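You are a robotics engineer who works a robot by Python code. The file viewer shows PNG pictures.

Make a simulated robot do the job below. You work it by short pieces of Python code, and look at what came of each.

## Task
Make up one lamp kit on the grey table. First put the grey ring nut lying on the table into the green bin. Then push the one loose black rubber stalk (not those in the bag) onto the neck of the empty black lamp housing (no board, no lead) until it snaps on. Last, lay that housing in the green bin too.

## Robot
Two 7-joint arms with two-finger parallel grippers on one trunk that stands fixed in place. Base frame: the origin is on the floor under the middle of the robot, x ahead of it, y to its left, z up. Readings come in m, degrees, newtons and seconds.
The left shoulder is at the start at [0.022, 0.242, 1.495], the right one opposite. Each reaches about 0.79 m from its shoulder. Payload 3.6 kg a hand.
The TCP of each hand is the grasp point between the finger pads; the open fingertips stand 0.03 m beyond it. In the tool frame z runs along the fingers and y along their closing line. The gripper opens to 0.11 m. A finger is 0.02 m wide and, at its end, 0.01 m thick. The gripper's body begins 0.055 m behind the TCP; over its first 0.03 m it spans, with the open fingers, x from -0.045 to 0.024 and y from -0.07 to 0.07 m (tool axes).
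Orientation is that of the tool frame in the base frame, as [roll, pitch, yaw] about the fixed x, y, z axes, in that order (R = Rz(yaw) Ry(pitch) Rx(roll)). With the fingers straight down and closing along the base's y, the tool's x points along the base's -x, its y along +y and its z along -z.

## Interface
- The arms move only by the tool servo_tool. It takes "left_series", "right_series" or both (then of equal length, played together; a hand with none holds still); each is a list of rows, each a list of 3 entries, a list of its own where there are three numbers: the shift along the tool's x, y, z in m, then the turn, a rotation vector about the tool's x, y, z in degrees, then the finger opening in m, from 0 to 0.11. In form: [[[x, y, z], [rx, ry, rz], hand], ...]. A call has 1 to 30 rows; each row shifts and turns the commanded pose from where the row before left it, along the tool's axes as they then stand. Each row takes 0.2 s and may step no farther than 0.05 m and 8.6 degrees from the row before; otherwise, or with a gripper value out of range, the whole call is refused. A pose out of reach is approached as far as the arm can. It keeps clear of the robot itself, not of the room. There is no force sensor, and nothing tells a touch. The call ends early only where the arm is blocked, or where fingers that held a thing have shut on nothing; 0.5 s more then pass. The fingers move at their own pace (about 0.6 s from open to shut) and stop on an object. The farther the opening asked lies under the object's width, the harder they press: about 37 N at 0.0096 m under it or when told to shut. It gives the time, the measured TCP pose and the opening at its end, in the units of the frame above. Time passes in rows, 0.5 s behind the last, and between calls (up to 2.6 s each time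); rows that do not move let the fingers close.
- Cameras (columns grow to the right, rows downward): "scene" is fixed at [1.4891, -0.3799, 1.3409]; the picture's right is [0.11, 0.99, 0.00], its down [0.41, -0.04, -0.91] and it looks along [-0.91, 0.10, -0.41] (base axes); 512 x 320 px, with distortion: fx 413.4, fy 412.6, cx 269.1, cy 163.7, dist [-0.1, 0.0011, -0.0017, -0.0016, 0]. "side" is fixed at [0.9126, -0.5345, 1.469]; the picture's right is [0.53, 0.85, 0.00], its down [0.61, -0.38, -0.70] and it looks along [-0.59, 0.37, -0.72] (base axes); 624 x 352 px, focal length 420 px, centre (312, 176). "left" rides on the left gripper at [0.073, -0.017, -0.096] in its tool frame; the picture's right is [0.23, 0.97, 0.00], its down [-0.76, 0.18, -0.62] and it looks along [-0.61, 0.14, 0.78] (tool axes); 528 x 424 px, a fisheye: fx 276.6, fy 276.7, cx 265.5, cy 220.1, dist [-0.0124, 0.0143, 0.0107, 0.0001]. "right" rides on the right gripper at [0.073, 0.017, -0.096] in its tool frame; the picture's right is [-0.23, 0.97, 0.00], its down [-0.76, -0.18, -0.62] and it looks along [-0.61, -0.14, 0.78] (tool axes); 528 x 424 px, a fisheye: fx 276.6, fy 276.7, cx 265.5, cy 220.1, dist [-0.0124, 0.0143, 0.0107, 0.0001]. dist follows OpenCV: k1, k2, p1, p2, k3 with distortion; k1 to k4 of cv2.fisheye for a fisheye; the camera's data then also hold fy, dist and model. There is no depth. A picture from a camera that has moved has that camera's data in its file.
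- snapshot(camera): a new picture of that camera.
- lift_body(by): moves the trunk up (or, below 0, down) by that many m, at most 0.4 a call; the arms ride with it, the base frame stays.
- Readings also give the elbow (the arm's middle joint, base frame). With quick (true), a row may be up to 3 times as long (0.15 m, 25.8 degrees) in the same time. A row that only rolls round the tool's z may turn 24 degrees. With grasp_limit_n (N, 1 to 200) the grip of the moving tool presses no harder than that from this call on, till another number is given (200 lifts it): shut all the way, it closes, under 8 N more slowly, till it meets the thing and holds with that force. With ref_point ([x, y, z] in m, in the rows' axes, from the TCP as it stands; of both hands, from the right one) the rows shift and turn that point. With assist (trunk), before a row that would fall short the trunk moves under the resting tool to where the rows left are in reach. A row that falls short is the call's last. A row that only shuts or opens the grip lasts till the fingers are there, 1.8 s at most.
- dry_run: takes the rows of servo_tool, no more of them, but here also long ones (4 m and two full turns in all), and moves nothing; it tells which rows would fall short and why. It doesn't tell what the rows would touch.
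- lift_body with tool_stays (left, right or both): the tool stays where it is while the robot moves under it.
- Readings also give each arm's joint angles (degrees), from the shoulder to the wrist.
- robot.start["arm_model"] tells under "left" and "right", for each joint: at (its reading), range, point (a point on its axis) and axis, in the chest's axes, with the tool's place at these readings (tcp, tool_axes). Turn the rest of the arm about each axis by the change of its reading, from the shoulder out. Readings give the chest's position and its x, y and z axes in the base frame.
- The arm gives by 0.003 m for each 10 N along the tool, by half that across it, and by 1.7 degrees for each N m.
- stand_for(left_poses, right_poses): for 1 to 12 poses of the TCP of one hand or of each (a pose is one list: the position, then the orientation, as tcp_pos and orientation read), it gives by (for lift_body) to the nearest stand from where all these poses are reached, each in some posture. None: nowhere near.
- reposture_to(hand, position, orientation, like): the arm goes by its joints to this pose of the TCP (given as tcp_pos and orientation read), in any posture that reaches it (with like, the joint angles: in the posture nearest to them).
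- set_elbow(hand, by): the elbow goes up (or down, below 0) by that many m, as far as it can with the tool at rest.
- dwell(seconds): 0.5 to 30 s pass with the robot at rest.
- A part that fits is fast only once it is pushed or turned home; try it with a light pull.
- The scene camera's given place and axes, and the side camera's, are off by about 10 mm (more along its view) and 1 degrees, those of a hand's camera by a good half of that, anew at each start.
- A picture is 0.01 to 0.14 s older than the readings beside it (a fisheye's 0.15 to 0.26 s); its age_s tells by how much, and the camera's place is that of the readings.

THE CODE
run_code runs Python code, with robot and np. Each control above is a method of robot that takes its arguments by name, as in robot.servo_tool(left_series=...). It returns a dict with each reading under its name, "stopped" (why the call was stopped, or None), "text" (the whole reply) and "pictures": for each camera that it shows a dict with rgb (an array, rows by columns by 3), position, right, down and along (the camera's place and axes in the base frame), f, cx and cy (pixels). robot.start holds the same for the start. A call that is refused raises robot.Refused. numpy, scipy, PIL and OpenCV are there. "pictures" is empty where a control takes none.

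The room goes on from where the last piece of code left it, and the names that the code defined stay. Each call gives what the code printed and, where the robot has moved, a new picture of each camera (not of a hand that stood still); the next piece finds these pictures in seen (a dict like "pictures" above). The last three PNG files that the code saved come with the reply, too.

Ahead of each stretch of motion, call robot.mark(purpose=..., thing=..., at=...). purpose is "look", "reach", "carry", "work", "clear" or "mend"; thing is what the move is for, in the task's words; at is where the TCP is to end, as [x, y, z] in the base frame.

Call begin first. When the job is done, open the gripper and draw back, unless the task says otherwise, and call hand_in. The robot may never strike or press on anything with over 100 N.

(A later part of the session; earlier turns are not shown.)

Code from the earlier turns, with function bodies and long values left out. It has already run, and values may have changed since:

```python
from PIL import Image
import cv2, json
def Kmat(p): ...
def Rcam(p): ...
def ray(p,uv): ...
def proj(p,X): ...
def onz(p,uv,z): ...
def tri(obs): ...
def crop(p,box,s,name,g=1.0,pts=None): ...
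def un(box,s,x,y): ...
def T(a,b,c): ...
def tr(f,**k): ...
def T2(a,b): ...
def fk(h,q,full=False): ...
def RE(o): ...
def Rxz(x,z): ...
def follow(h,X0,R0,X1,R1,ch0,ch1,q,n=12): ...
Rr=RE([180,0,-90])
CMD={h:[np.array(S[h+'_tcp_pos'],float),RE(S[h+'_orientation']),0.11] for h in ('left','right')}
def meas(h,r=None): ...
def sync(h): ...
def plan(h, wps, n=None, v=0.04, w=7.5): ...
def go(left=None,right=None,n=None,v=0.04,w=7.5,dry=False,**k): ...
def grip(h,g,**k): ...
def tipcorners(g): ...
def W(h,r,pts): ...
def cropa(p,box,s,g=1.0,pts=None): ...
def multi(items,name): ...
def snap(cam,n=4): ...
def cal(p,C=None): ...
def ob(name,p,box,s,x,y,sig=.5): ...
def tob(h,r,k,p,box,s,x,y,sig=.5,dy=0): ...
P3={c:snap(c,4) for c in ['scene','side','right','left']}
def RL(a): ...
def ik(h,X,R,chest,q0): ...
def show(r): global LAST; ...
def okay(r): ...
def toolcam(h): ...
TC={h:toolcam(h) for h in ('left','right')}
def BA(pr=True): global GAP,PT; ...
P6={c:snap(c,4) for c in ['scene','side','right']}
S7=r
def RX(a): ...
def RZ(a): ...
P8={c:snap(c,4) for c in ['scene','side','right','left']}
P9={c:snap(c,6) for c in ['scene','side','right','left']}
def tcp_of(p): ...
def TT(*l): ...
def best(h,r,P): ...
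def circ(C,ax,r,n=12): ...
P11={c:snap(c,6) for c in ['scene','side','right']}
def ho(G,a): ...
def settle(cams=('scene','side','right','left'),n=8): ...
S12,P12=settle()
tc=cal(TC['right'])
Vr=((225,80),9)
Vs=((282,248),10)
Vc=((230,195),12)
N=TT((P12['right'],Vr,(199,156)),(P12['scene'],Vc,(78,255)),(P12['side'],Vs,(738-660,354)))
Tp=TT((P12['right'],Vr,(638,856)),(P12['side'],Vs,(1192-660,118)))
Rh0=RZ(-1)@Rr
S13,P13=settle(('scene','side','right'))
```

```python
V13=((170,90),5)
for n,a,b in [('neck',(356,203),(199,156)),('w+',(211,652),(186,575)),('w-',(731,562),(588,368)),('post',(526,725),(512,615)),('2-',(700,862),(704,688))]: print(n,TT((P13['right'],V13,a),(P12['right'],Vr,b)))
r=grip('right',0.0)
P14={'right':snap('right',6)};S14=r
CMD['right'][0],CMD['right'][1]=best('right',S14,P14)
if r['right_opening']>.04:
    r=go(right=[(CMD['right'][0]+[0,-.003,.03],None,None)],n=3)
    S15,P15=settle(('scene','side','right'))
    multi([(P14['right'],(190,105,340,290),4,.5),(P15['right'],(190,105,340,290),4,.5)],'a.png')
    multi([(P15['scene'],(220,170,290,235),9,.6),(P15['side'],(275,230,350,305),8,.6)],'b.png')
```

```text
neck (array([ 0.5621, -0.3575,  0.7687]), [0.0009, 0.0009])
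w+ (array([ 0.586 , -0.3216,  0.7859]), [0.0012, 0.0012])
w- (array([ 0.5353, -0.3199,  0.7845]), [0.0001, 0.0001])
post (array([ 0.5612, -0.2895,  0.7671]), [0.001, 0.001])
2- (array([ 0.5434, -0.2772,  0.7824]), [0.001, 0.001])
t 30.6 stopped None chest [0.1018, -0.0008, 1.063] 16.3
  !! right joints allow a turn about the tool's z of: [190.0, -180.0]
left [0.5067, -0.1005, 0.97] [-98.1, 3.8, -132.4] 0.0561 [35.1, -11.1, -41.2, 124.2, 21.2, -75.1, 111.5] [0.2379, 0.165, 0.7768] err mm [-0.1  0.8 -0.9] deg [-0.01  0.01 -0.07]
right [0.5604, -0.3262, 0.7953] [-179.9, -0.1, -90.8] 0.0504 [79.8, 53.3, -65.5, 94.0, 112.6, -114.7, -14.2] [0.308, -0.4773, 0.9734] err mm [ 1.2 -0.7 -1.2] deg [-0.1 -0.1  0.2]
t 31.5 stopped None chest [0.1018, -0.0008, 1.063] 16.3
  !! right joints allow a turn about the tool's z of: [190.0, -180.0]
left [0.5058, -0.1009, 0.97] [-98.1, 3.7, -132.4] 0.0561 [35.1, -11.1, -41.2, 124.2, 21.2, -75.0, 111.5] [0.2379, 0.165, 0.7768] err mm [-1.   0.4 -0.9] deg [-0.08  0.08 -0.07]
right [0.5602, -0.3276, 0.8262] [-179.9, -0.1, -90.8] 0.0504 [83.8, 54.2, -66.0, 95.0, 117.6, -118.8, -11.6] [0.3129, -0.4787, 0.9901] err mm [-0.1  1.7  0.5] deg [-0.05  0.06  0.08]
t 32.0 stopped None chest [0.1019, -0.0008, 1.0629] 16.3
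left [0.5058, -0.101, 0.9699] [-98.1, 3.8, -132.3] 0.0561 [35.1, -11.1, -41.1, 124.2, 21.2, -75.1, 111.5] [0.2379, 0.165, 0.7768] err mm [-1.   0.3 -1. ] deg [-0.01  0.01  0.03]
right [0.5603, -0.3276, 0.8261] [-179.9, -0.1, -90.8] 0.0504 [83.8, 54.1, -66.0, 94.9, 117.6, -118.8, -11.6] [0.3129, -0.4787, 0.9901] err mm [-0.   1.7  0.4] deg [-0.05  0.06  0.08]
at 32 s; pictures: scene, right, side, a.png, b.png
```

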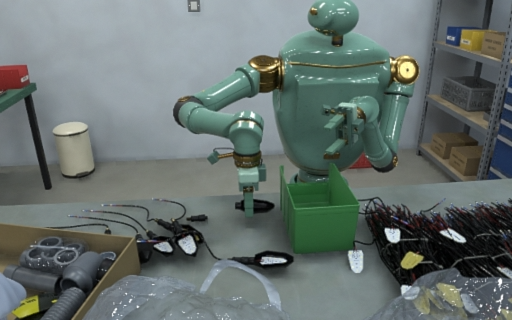

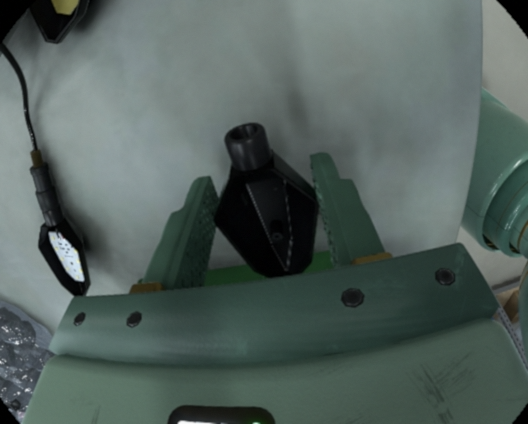

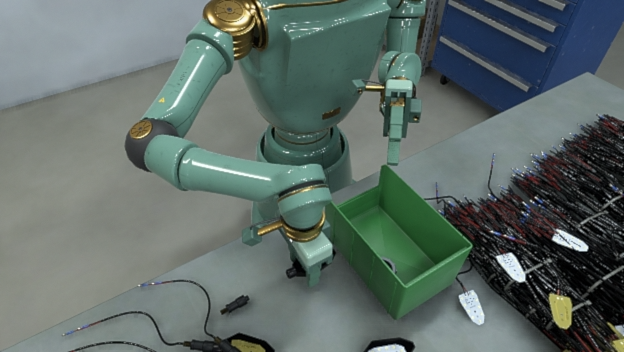

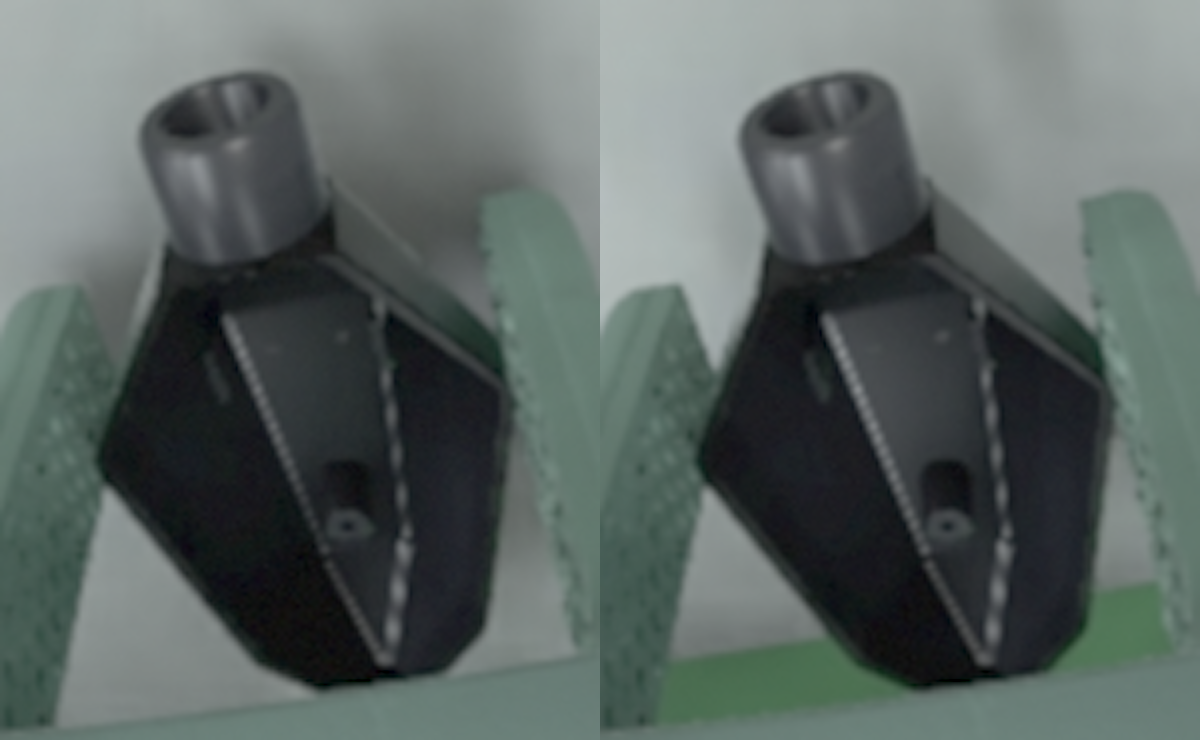

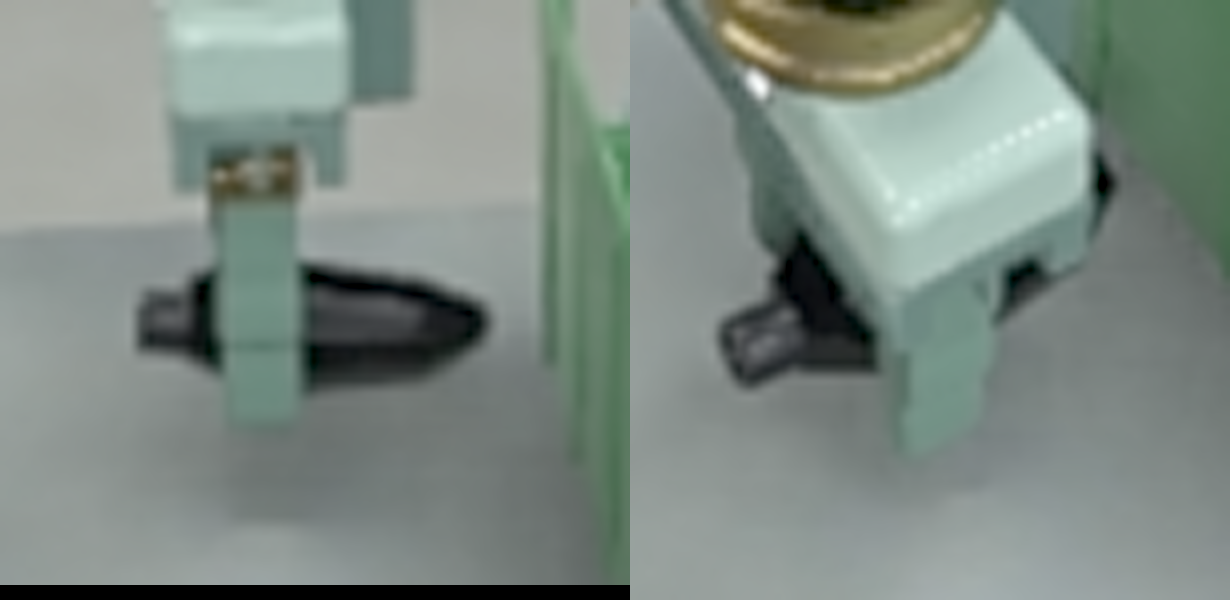

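```python
A=40;G=np.array([.575,-.215,.965]);U=np.array([np.sin(np.radians(A)),np.cos(np.radians(A)),0])
RR=RZ(-A)@RX(6.5)@Rr;XR=G-.062*U+[0,0,.003]-RR@[.035,0,.014];RLl=RL(A);print(XR)
CMD['right'][0],CMD['right'][1]=best('right',S15,P15)
wr=[([.559,-.333,.89],RZ(-8)@RX(2)@Rr,None),([.558,-.322,.955],RZ(-20)@RX(4)@Rr,None),([.557,-.28,.978],RZ(-32)@RX(5.5)@Rr,None),(XR,RR,None)]
wl=[(G-.075*RLl[:,2],RLl,.05)]
go(left=wl,right=wr,dry=True,v=.027)
robot.mark(purpose='carry',thing='empty black lamp housing',at=XR.tolist())
r=go(left=wl,right=wr,v=.027)
S16,P16=settle()
multi([(P16['left'],(120,0,420,280),4,.6)],'a.png')
multi([(P16['scene'],(230,70,370,180),5,.7),(P16['side'],(300,90,440,230),4,.7)],'b.png')
multi([(P16['right'],(180,100,460,300),4,.5)],'c.png')
```

```text
[ 0.5565 -0.2371  0.9859]
10 rows: every row is in reach
t 35.2 stopped None chest [0.1021, -0.0008, 1.0624] 16.3
  !! left joints allow a turn about the tool's z of: [360.0, 0.0]
  !! right joints allow a turn about the tool's z of: [160.0, -240.0]
left [0.517, -0.1666, 0.9652] [-90.1, 0.1, -130.0] 0.0503 [37.7, -13.7, -49.7, 110.4, 0.0, -54.7, 122.2] [0.2461, 0.1447, 0.7887] err mm [-0.5  0.2  0.2] deg [0.14 0.01 0.  ]
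right [0.5581, -0.2374, 0.9853] [179.8, 6.5, -130.2] 0.0504 [113.2, 47.6, -78.1, 97.8, 140.2, -123.8, 45.1] [0.3457, -0.4536, 1.0923] err mm [ 1.6 -0.3 -0.6] deg [ 0.13  0.15 -0.18]
t 35.7 stopped None chest [0.1021, -0.0008, 1.0624] 16.3
left [0.517, -0.1667, 0.9652] [-90.1, 0.1, -130.0] 0.0503 [37.7, -13.7, -49.7, 110.4, 0.0, -54.7, 122.2] [0.2461, 0.1447, 0.7887] err mm [-0.5  0.1  0.2] deg [0.14 0.01 0.  ]
right [0.5581, -0.2374, 0.9854] [179.8, 6.5, -130.2] 0.0504 [113.2, 47.6, -78.1, 97.8, 140.2, -123.8, 45.1] [0.3457, -0.4536, 1.0923] err mm [ 1.6 -0.3 -0.5] deg [ 0.13  0.15 -0.18]
at 36 s; pictures: scene, right, left, side, a.png, b.png, c.png
```

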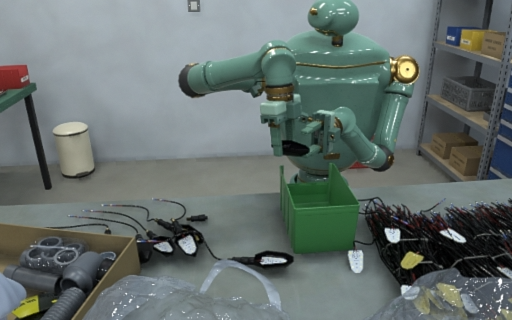

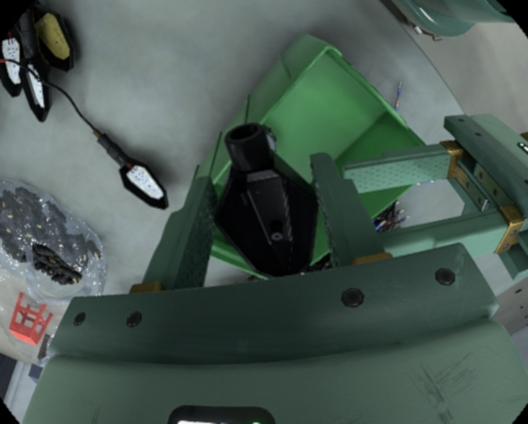

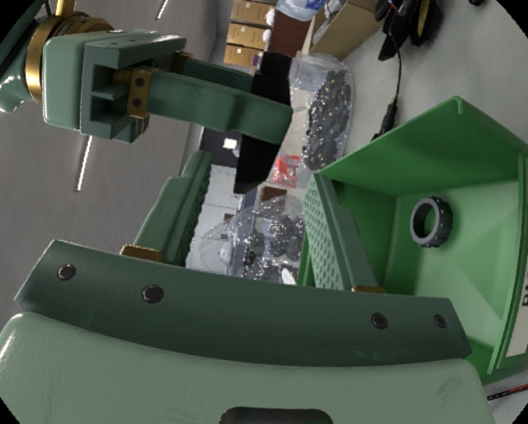

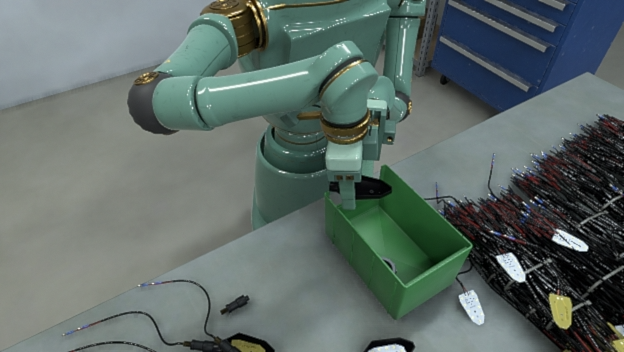

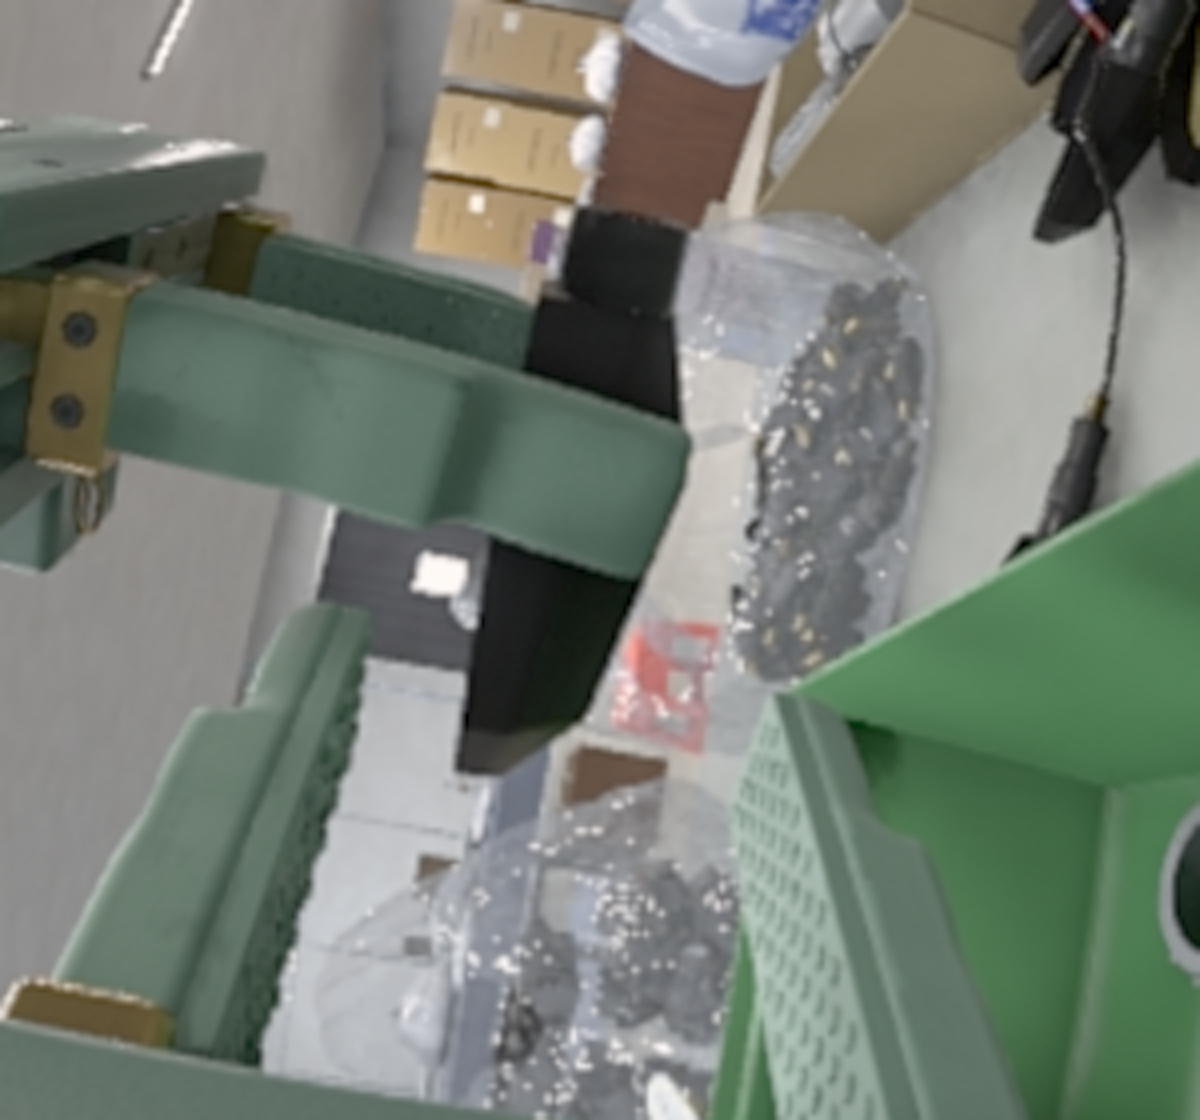

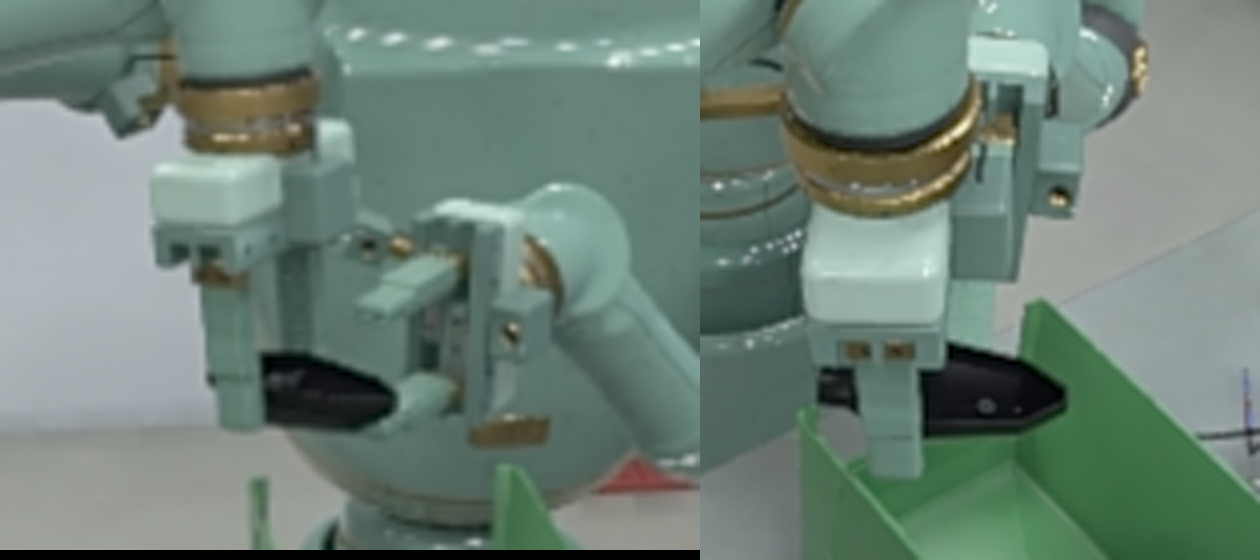

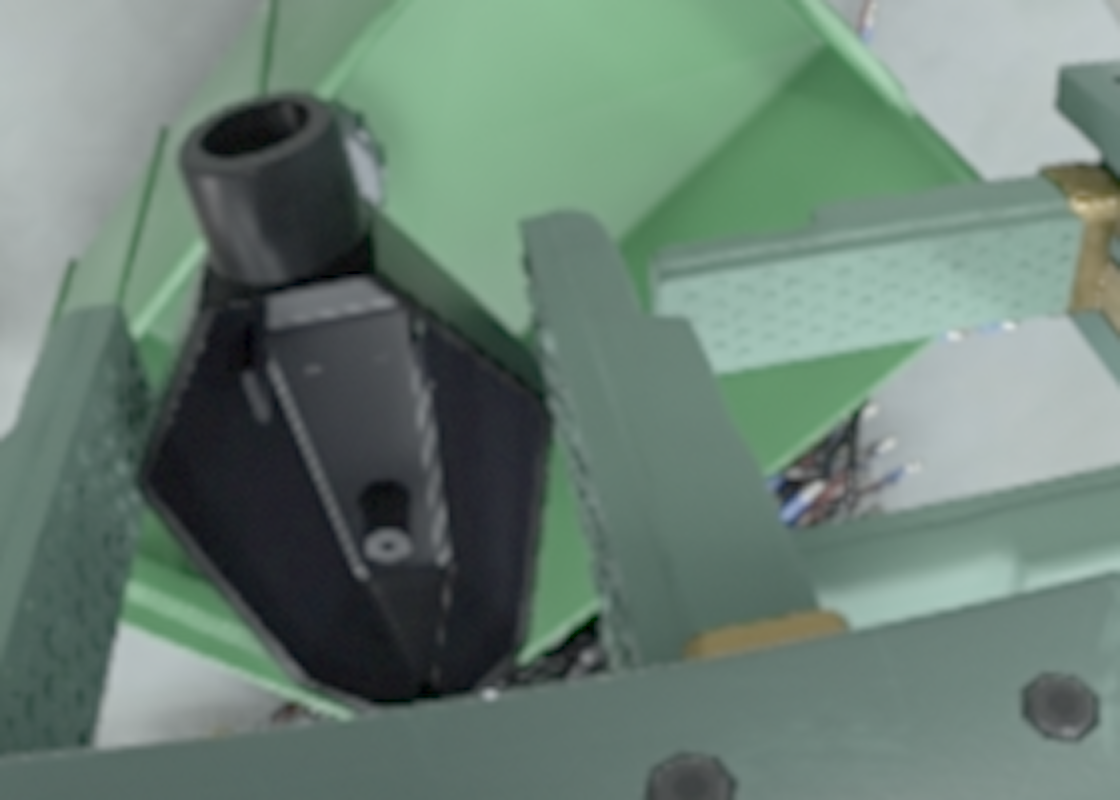

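```python
def rect(p,cam,O,ex,ey,xr,yr,s=8,g=.6,grid=10):
    # image of the plane O+a*ex+b*ey (mm), a to the right, b downward
    a=np.arange(xr[0],xr[1],1/s);b=np.arange(yr[0],yr[1],1/s);aa,bb=np.meshgrid(a,b)
    X=np.array(O)+(aa[...,None]*np.array(ex)+bb[...,None]*np.array(ey))/1000
    uv=proj(cam,X.reshape(-1,3)).reshape(len(b),len(a),2).astype(np.float32)
    im=cv2.remap(p['f32'].astype(np.float32),uv[...,0],uv[...,1],cv2.INTER_CUBIC)
    im=(255*(np.clip(im,0,255)/255)**g).astype(np.uint8).copy()
    for x in range(int(np.ceil(xr[0]/grid))*grid,int(xr[1]),grid):
        cv2.putText(im,str(x),(int((x-xr[0])*s)-8,12),0,.4,(255,255,0))
        for y in range(int(np.ceil(yr[0]/grid))*grid,int(yr[1]),grid):
            cv2.drawMarker(im,(int(round((x-xr[0])*s)),int(round((y-yr[0])*s))),(255,60,60),cv2.MARKER_CROSS,5)
            cv2.putText(im,str(y),(2,int((y-yr[0])*s)+4),0,.4,(255,255,0))
    return im
def save(im,n): Image.fromarray(im).save(n)
XLm,RLm=best('left',S16,P16);XRm,RRm=best('right',S16,P16)
print('right TCP in left frame',RLm.T@(XRm-XLm),RLm.T@RRm)
tl=cal(TC['left'])
save(rect(P16['left'],tl,[0,0,.0765],[-1,0,0],[0,1,0],(-80,55),(-45,35),8,.5),'a.png')
Nn=TT((P16['right'],((180,100),4),(255,128)),(P16['left'],((120,0),4),(634,220)));print(Nn,RLm.T@(Nn[0]-XLm),RRm.T@(Nn[0]-XRm))
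```

```text
right TCP in left frame [ 0.0284 -0.0196  0.0759] [[ 0.994  -0.0029 -0.1092]
 [ 0.1092  0.0001  0.994 ]
 [-0.0028 -1.      0.0004]]
(array([ 0.5355, -0.263 ,  0.9677]), [0.0007, 0.0007]) [ 0.0619 -0.0028  0.0752] [0.0351 0.0006 0.0131]
at 36 s; pictures: a.png
```

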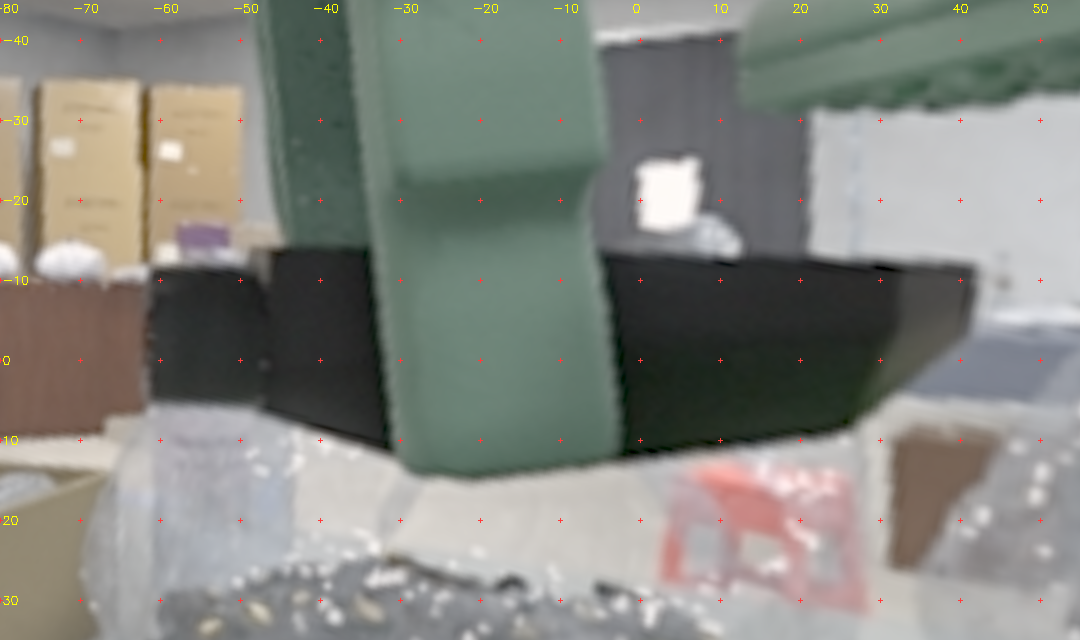

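```python
CMD['left'][0],CMD['left'][1]=XLm,RLm
CMD['right'][0],CMD['right'][1]=XRm,RRm
Xg=XLm+RLm@[-.0005,0,.0755];Rg=RLm@RZ(-1.3)
go(left=[(Xg,Rg,.042)],dry=True,v=.02)
robot.mark(purpose='reach',thing='empty black lamp housing',at=Xg.tolist())
r=go(left=[(Xg,Rg,.042)],v=.02)
S17,P17=settle()
XLm,RLm=best('left',S17,P17);XRm,RRm=best('right',S17,P17)
print('right TCP in left frame',RLm.T@(XRm-XLm),RLm.T@RRm)
save(rect(P17['left'],tl,[0,0,.0005],[-1,0,0],[0,1,0],(-80,55),(-45,35),8,.5),'a.png')
```

```text
5 rows: every row is in reach
t 37.2 stopped None chest [0.1017, -0.0007, 1.063] 16.3
  !! left joints allow a turn about the tool's z of: [360.0, -10.0]
left [0.5754, -0.2135, 0.9634] [-90.2, -1.5, -129.8] 0.0433 [52.0, -16.3, -51.7, 90.6, -4.4, -47.0, 135.4] [0.3077, 0.1312, 0.8314] err mm [-0.4  1.9 -1.8] deg [-0.24  0.28  0.24]
right [0.558, -0.2372, 0.9855] [179.8, 6.5, -130.2] 0.0504 [113.1, 47.6, -78.1, 97.8, 140.1, -123.8, 45.0] [0.3457, -0.4536, 1.0923] err mm [0.5 0.7 0.8] deg [0.09 0.   0.03]
t 37.7 stopped None chest [0.1019, -0.0008, 1.0629] 16.3
left [0.5753, -0.2136, 0.9636] [-90.2, -1.4, -129.8] 0.0433 [52.0, -16.3, -51.7, 90.7, -4.3, -47.0, 135.3] [0.3077, 0.1312, 0.8314] err mm [-0.5  1.8 -1.6] deg [-0.17  0.21  0.24]
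right [0.5581, -0.2374, 0.9853] [179.8, 6.5, -130.2] 0.0504 [113.1, 47.6, -78.1, 97.7, 140.1, -123.8, 45.0] [0.3457, -0.4536, 1.0923] err mm [0.6 0.5 0.6] deg [0.09 0.   0.03]
right TCP in left frame [ 0.0304 -0.0196  0.0016] [[ 0.9906 -0.007  -0.1367]
 [ 0.1367  0.0005  0.9906]
 [-0.0068 -1.      0.0015]]
at 38 s; pictures: scene, left, side, a.png
```

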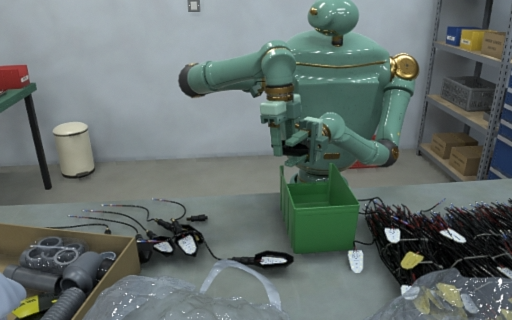

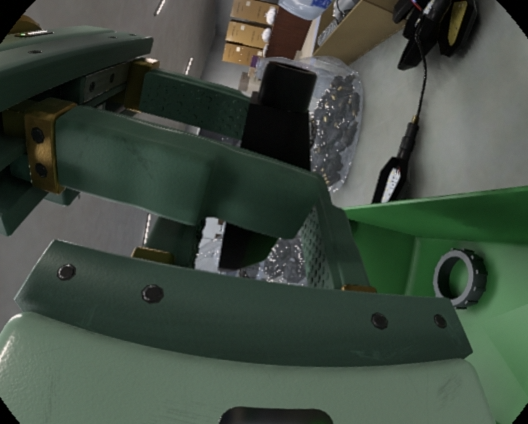

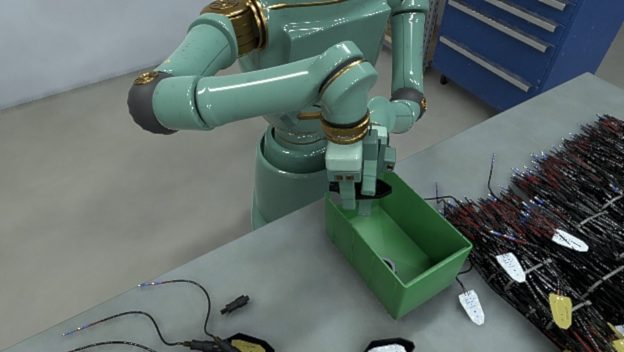

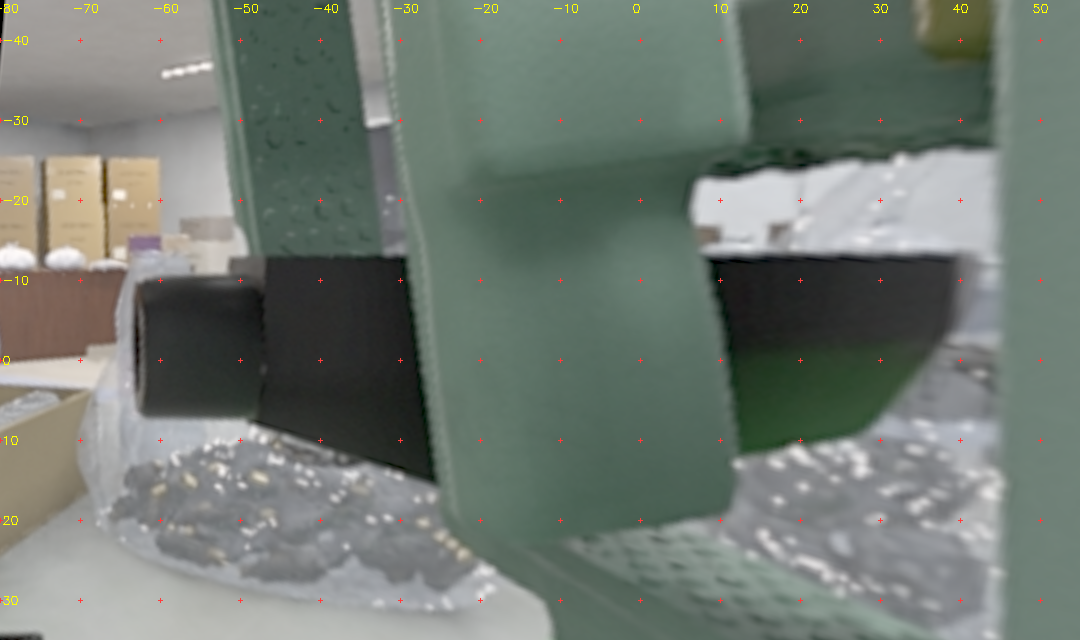

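```python
r=grip('left',0.0)
P18={c:snap(c,6) for c in ('left','right')}
ims=[rect(P18['left'],tl,[0,0,.0005],[-1,0,0],[0,1,0],(-80,55),(-30,25),8,.5)]
if .02<r['left_opening']<.031:
    robot.mark(purpose='clear',thing='empty black lamp housing',at=(XRm-.06*U).tolist())
    r=grip('right',.068);S19=r
    P19={c:snap(c,8) for c in ('left','right','side','scene')}
    ims.append(rect(P19['left'],tl,[0,0,.0005],[-1,0,0],[0,1,0],(-80,55),(-30,25),8,.5))
    multi([(P18['right'],(190,105,340,290),4,.5),(P19['right'],(190,105,340,290),4,.5)],'b.png')
save(np.vstack(ims),'a.png')
```

```text
t 38.2 stopped None chest [0.1019, -0.0008, 1.0629] 16.3
  !! left joints allow a turn about the tool's z of: [360.0, -10.0]
left [0.5749, -0.2137, 0.9636] [-90.4, -1.4, -129.7] 0.0243 [52.0, -16.4, -51.7, 90.7, -4.2, -47.3, 135.3] [0.3077, 0.1312, 0.8314] err mm [-0.9  1.7 -1.6] deg [-0.04  0.37  0.34]
right [0.558, -0.2374, 0.9856] [179.8, 6.5, -130.2] 0.0504 [113.2, 47.6, -78.1, 97.7, 140.1, -123.8, 45.1] [0.3457, -0.4536, 1.0923] err mm [0.5 0.5 0.9] deg [0.09 0.   0.03]
t 39.1 stopped None chest [0.102, -0.0008, 1.0629] 16.3
  !! right joints allow a turn about the tool's z of: [160.0, -240.0]
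left [0.5754, -0.214, 0.9632] [-90.3, -1.5, -129.8] 0.0243 [52.0, -16.4, -51.7, 90.6, -4.3, -47.1, 135.3] [0.3077, 0.1312, 0.8314] err mm [-0.4  1.4 -2. ] deg [-0.18  0.35  0.24]
right [0.5584, -0.2378, 0.9852] [179.8, 6.5, -130.2] 0.0677 [113.1, 47.6, -78.1, 97.7, 140.1, -123.8, 44.9] [0.3457, -0.4536, 1.0923] err mm [0.9 0.1 0.5] deg [0.09 0.   0.03]
at 39 s; pictures: scene, right, left, side, b.png, a.png
```

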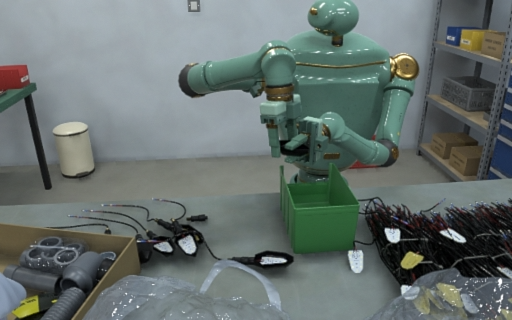

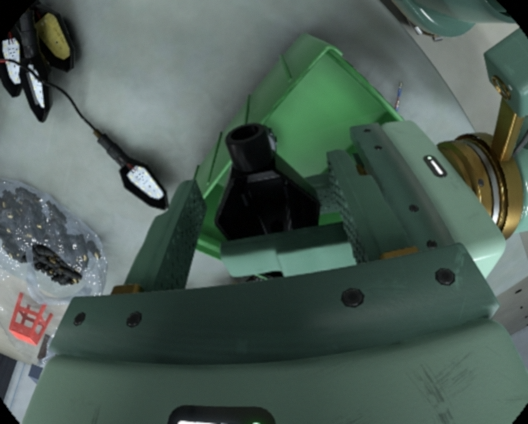

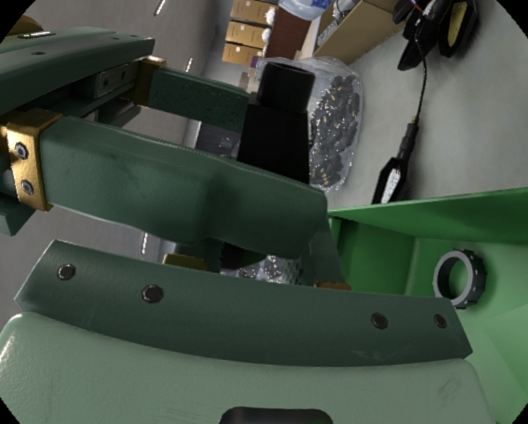

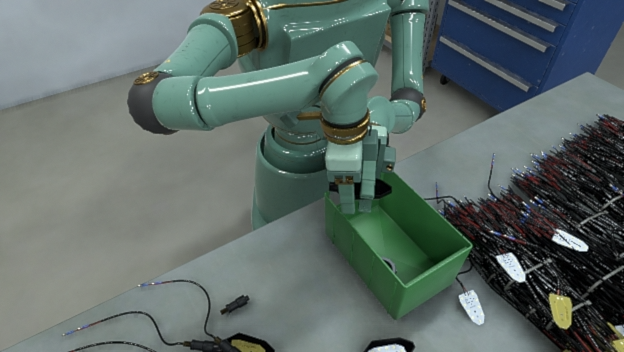

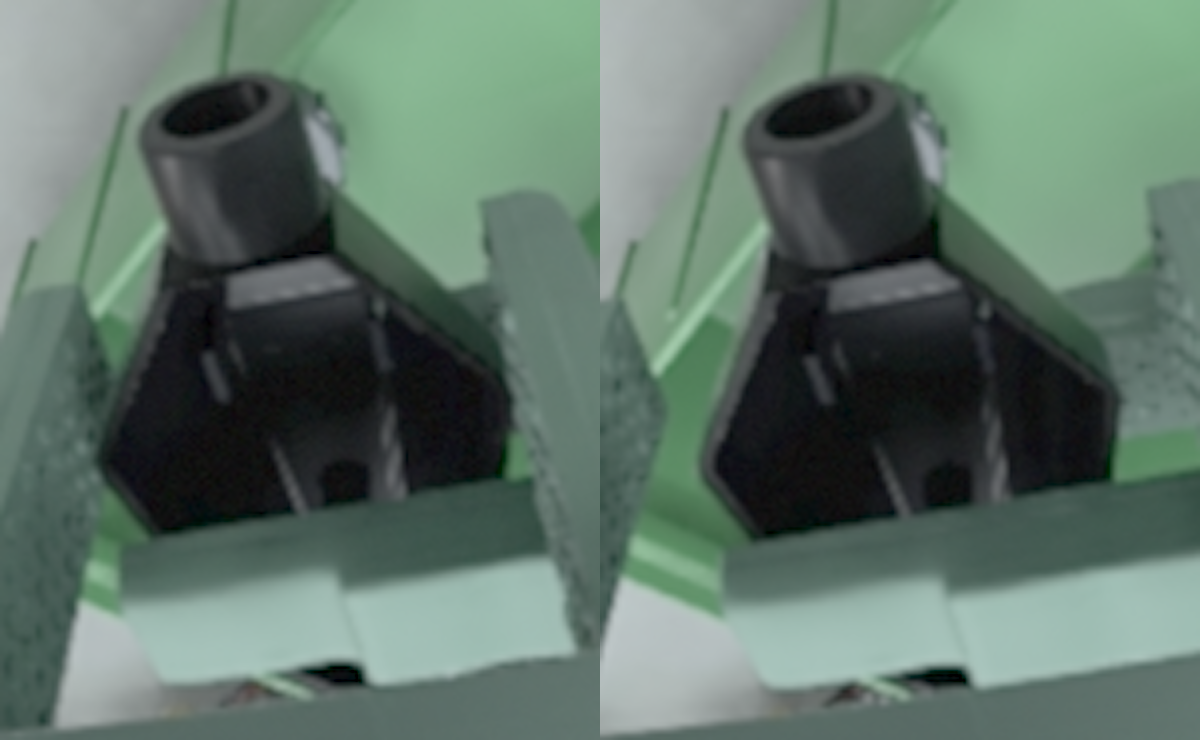

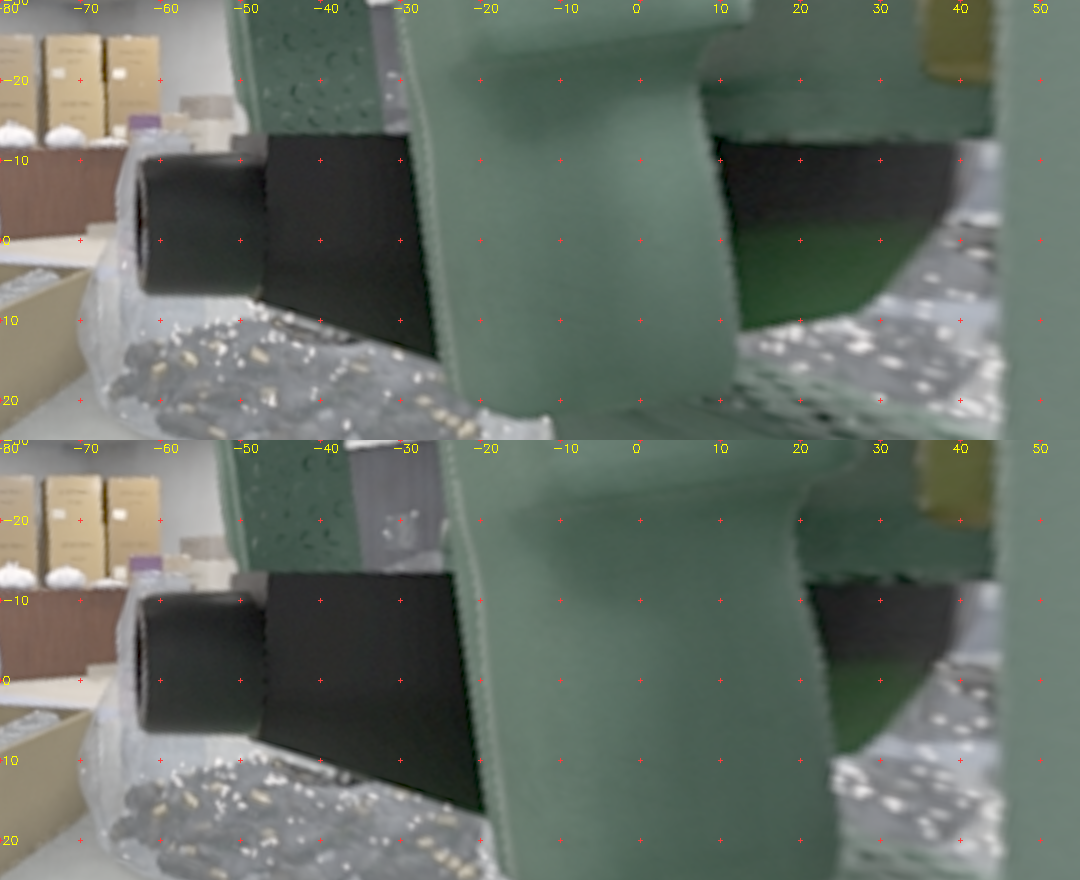

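```python
CMD['right'][0],CMD['right'][1]=best('right',S19,P19);CMD['left'][0],CMD['left'][1]=best('left',S19,P19)
X0,R0=CMD['right'][:2]
robot.mark(purpose='reach',thing='loose black rubber stalk',at=[.5385,-.453,.794])
wr=[(X0-.055*U,R0,None),([.521,-.35,.962],RZ(-24)@RX(4)@Rr,.06),([.534,-.43,.895],RZ(-5)@RX(1)@Rr,.04),([.5385,-.453,.83],Rr,.036)]
go(right=wr,dry=True,v=.035)
r=go(right=wr,v=.035)
S20,P20=settle()
print(best('right',S20,P20))
save(np.vstack([rect(p,cal(p),[.5385,-.46,.77],[0,1,0],[1,0,0],(-45,40),(-16,16),10,.55) for p in (P20['right'],P6['right'],P3['right'])]),'a.png')
save(rect(P20['left'],tl,[0,0,.0005],[-1,0,0],[0,1,0],(-80,55),(-30,25),8,.5),'b.png')
```

```text
10 rows: every row is in reach
t 41.7 stopped None chest [0.1019, -0.0009, 1.063] 16.3
  !! right joints allow a turn about the tool's z of: [210.0, -160.0]
left [0.5747, -0.215, 0.9644] [-90.3, -1.5, -129.8] 0.0243 [52.0, -16.4, -51.7, 90.6, -4.3, -47.1, 135.3] [0.3077, 0.1312, 0.8314] err mm [-0.8 -0.8  0.5] deg [0.01 0.03 0.  ]
right [0.5389, -0.4525, 0.8312] [180.0, 0.1, -89.9] 0.0356 [82.7, 67.3, -64.6, 88.6, 118.7, -114.1, -33.5] [0.2629, -0.5204, 1.0099] err mm [0.4 0.5 1.2] deg [0.1 0.  0.1]
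t 42.2 stopped None chest [0.1019, -0.0009, 1.063] 16.3
left [0.5747, -0.215, 0.9644] [-90.3, -1.5, -129.8] 0.0243 [52.0, -16.4, -51.7, 90.6, -4.3, -47.1, 135.3] [0.3077, 0.1312, 0.8314] err mm [-0.8 -0.8  0.5] deg [0.01 0.03 0.  ]
right [0.5389, -0.4523, 0.8314] [180.0, 0.0, -89.9] 0.0356 [82.7, 67.3, -64.6, 88.7, 118.7, -114.1, -33.4] [0.2629, -0.5204, 1.0099] err mm [0.4 0.7 1.4] deg [ 0.  -0.   0.1]
(array([ 0.5389, -0.4526,  0.8318]), array([[ 0.002 , -1.    ,  0.0007],
       [-1.    , -0.002 ,  0.    ],
       [-0.    , -0.0007, -1.    ]]))
at 42 s; pictures: scene, right, side, a.png, b.png
```

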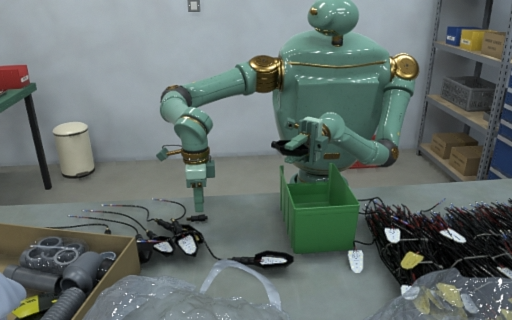

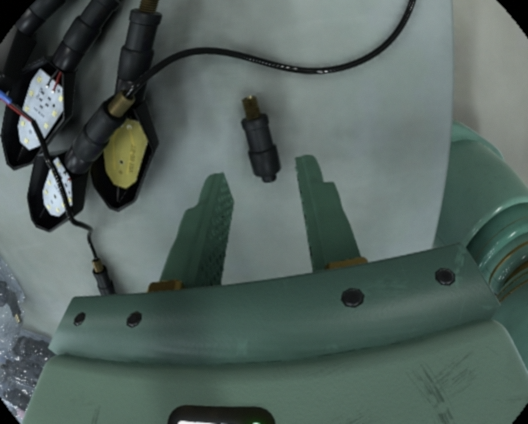

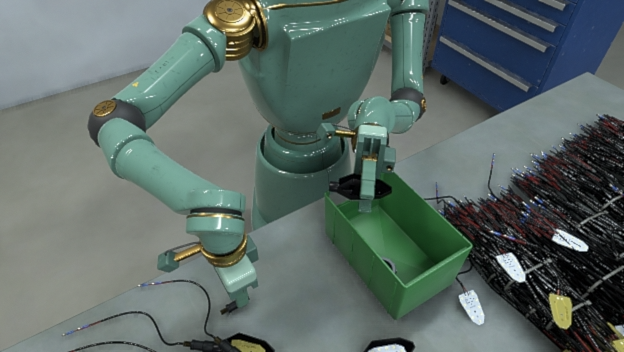

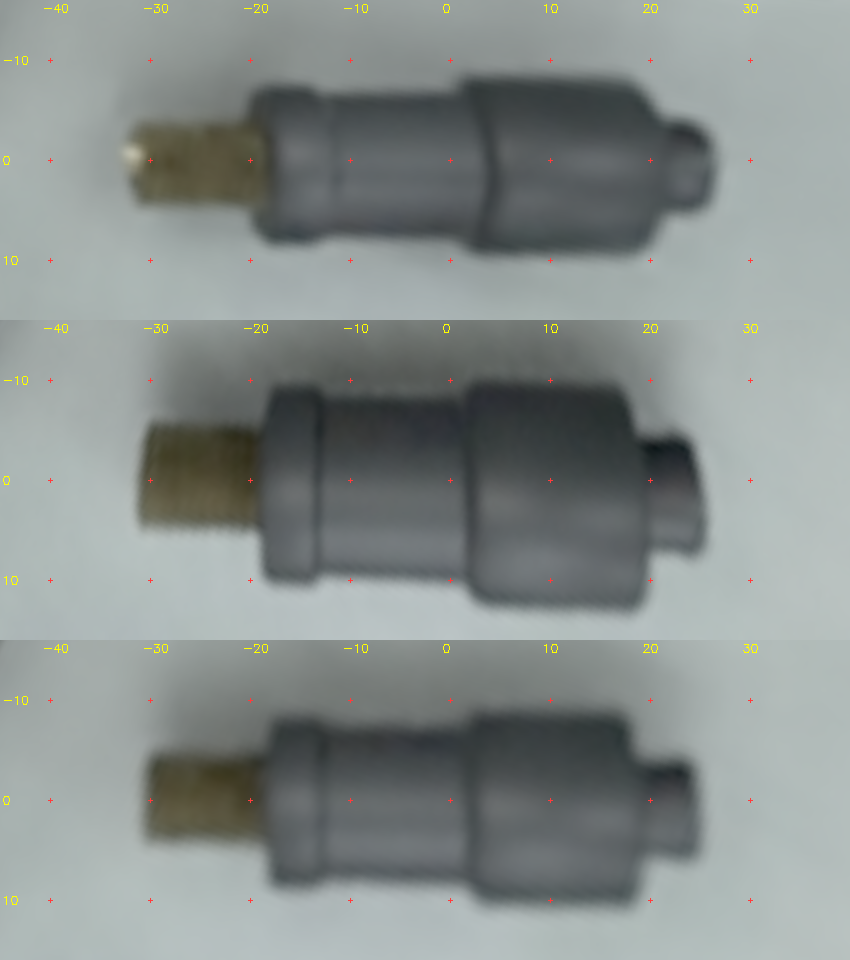

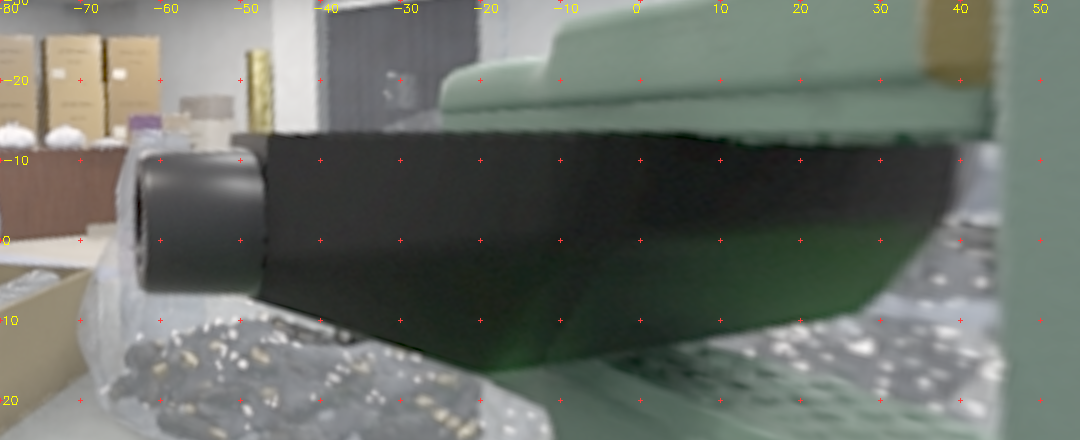

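```python
CMD['right'][0],CMD['right'][1]=best('right',S20,P20)
r=go(right=[([.539,-.4545,.7928],RZ(-.4)@Rr,.032)],n=4)
S21,P21=settle(('scene','side','right'))
print(best('right',S21,P21))
save(np.vstack([rect(P21['right'],cal(P21['right']),[.5385,-.46,.77],[0,1,0],[1,0,0],(-45,40),(-25,25),10,.55),rect(P21['right'],tc,[0,0,.022],[-1,0,0],[0,-1,0],(-45,40),(-25,25),10,.55)]),'a.png')
multi([(P21['scene'],(170,190,230,240),10,.7),(P21['side'],(210,275,270,335),9,.7)],'b.png')
```

```text
t 43.3 stopped None chest [0.1019, -0.0009, 1.0629] 16.3
  !! right joints allow a turn about the tool's z of: [210.0, -140.0]
left [0.5748, -0.215, 0.9644] [-90.3, -1.5, -129.8] 0.0243 [52.0, -16.4, -51.7, 90.6, -4.3, -47.1, 135.3] [0.3077, 0.1312, 0.8314] err mm [-0.7 -0.8  0.5] deg [0.01 0.03 0.  ]
right [0.5392, -0.4548, 0.7937] [180.0, 0.2, -90.5] 0.0326 [77.7, 66.4, -64.5, 87.0, 113.3, -107.3, -37.1] [0.2556, -0.5167, 0.9977] err mm [ 0.2 -0.3  0.9] deg [ 0.2 -0.  -0.1]
t 43.8 stopped None chest [0.1019, -0.0009, 1.063] 16.3
left [0.5747, -0.215, 0.9644] [-90.3, -1.5, -129.8] 0.0243 [52.0, -16.4, -51.7, 90.6, -4.3, -47.1, 135.3] [0.3077, 0.1312, 0.8314] err mm [-0.8 -0.8  0.5] deg [0.01 0.03 0.  ]
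right [0.539, -0.4547, 0.794] [180.0, 0.2, -90.4] 0.0326 [77.7, 66.4, -64.5, 87.1, 113.3, -107.3, -37.1] [0.2556, -0.5167, 0.9977] err mm [ 0.  -0.2  1.2] deg [ 0.2 -0.  -0. ]
(array([ 0.5384, -0.4538,  0.7937]), array([[-0.0072, -1.    , -0.0008],
       [-1.    ,  0.0072,  0.0031],
       [-0.0031,  0.0008, -1.    ]]))
at 44 s; pictures: scene, right, side, a.png, b.png
```

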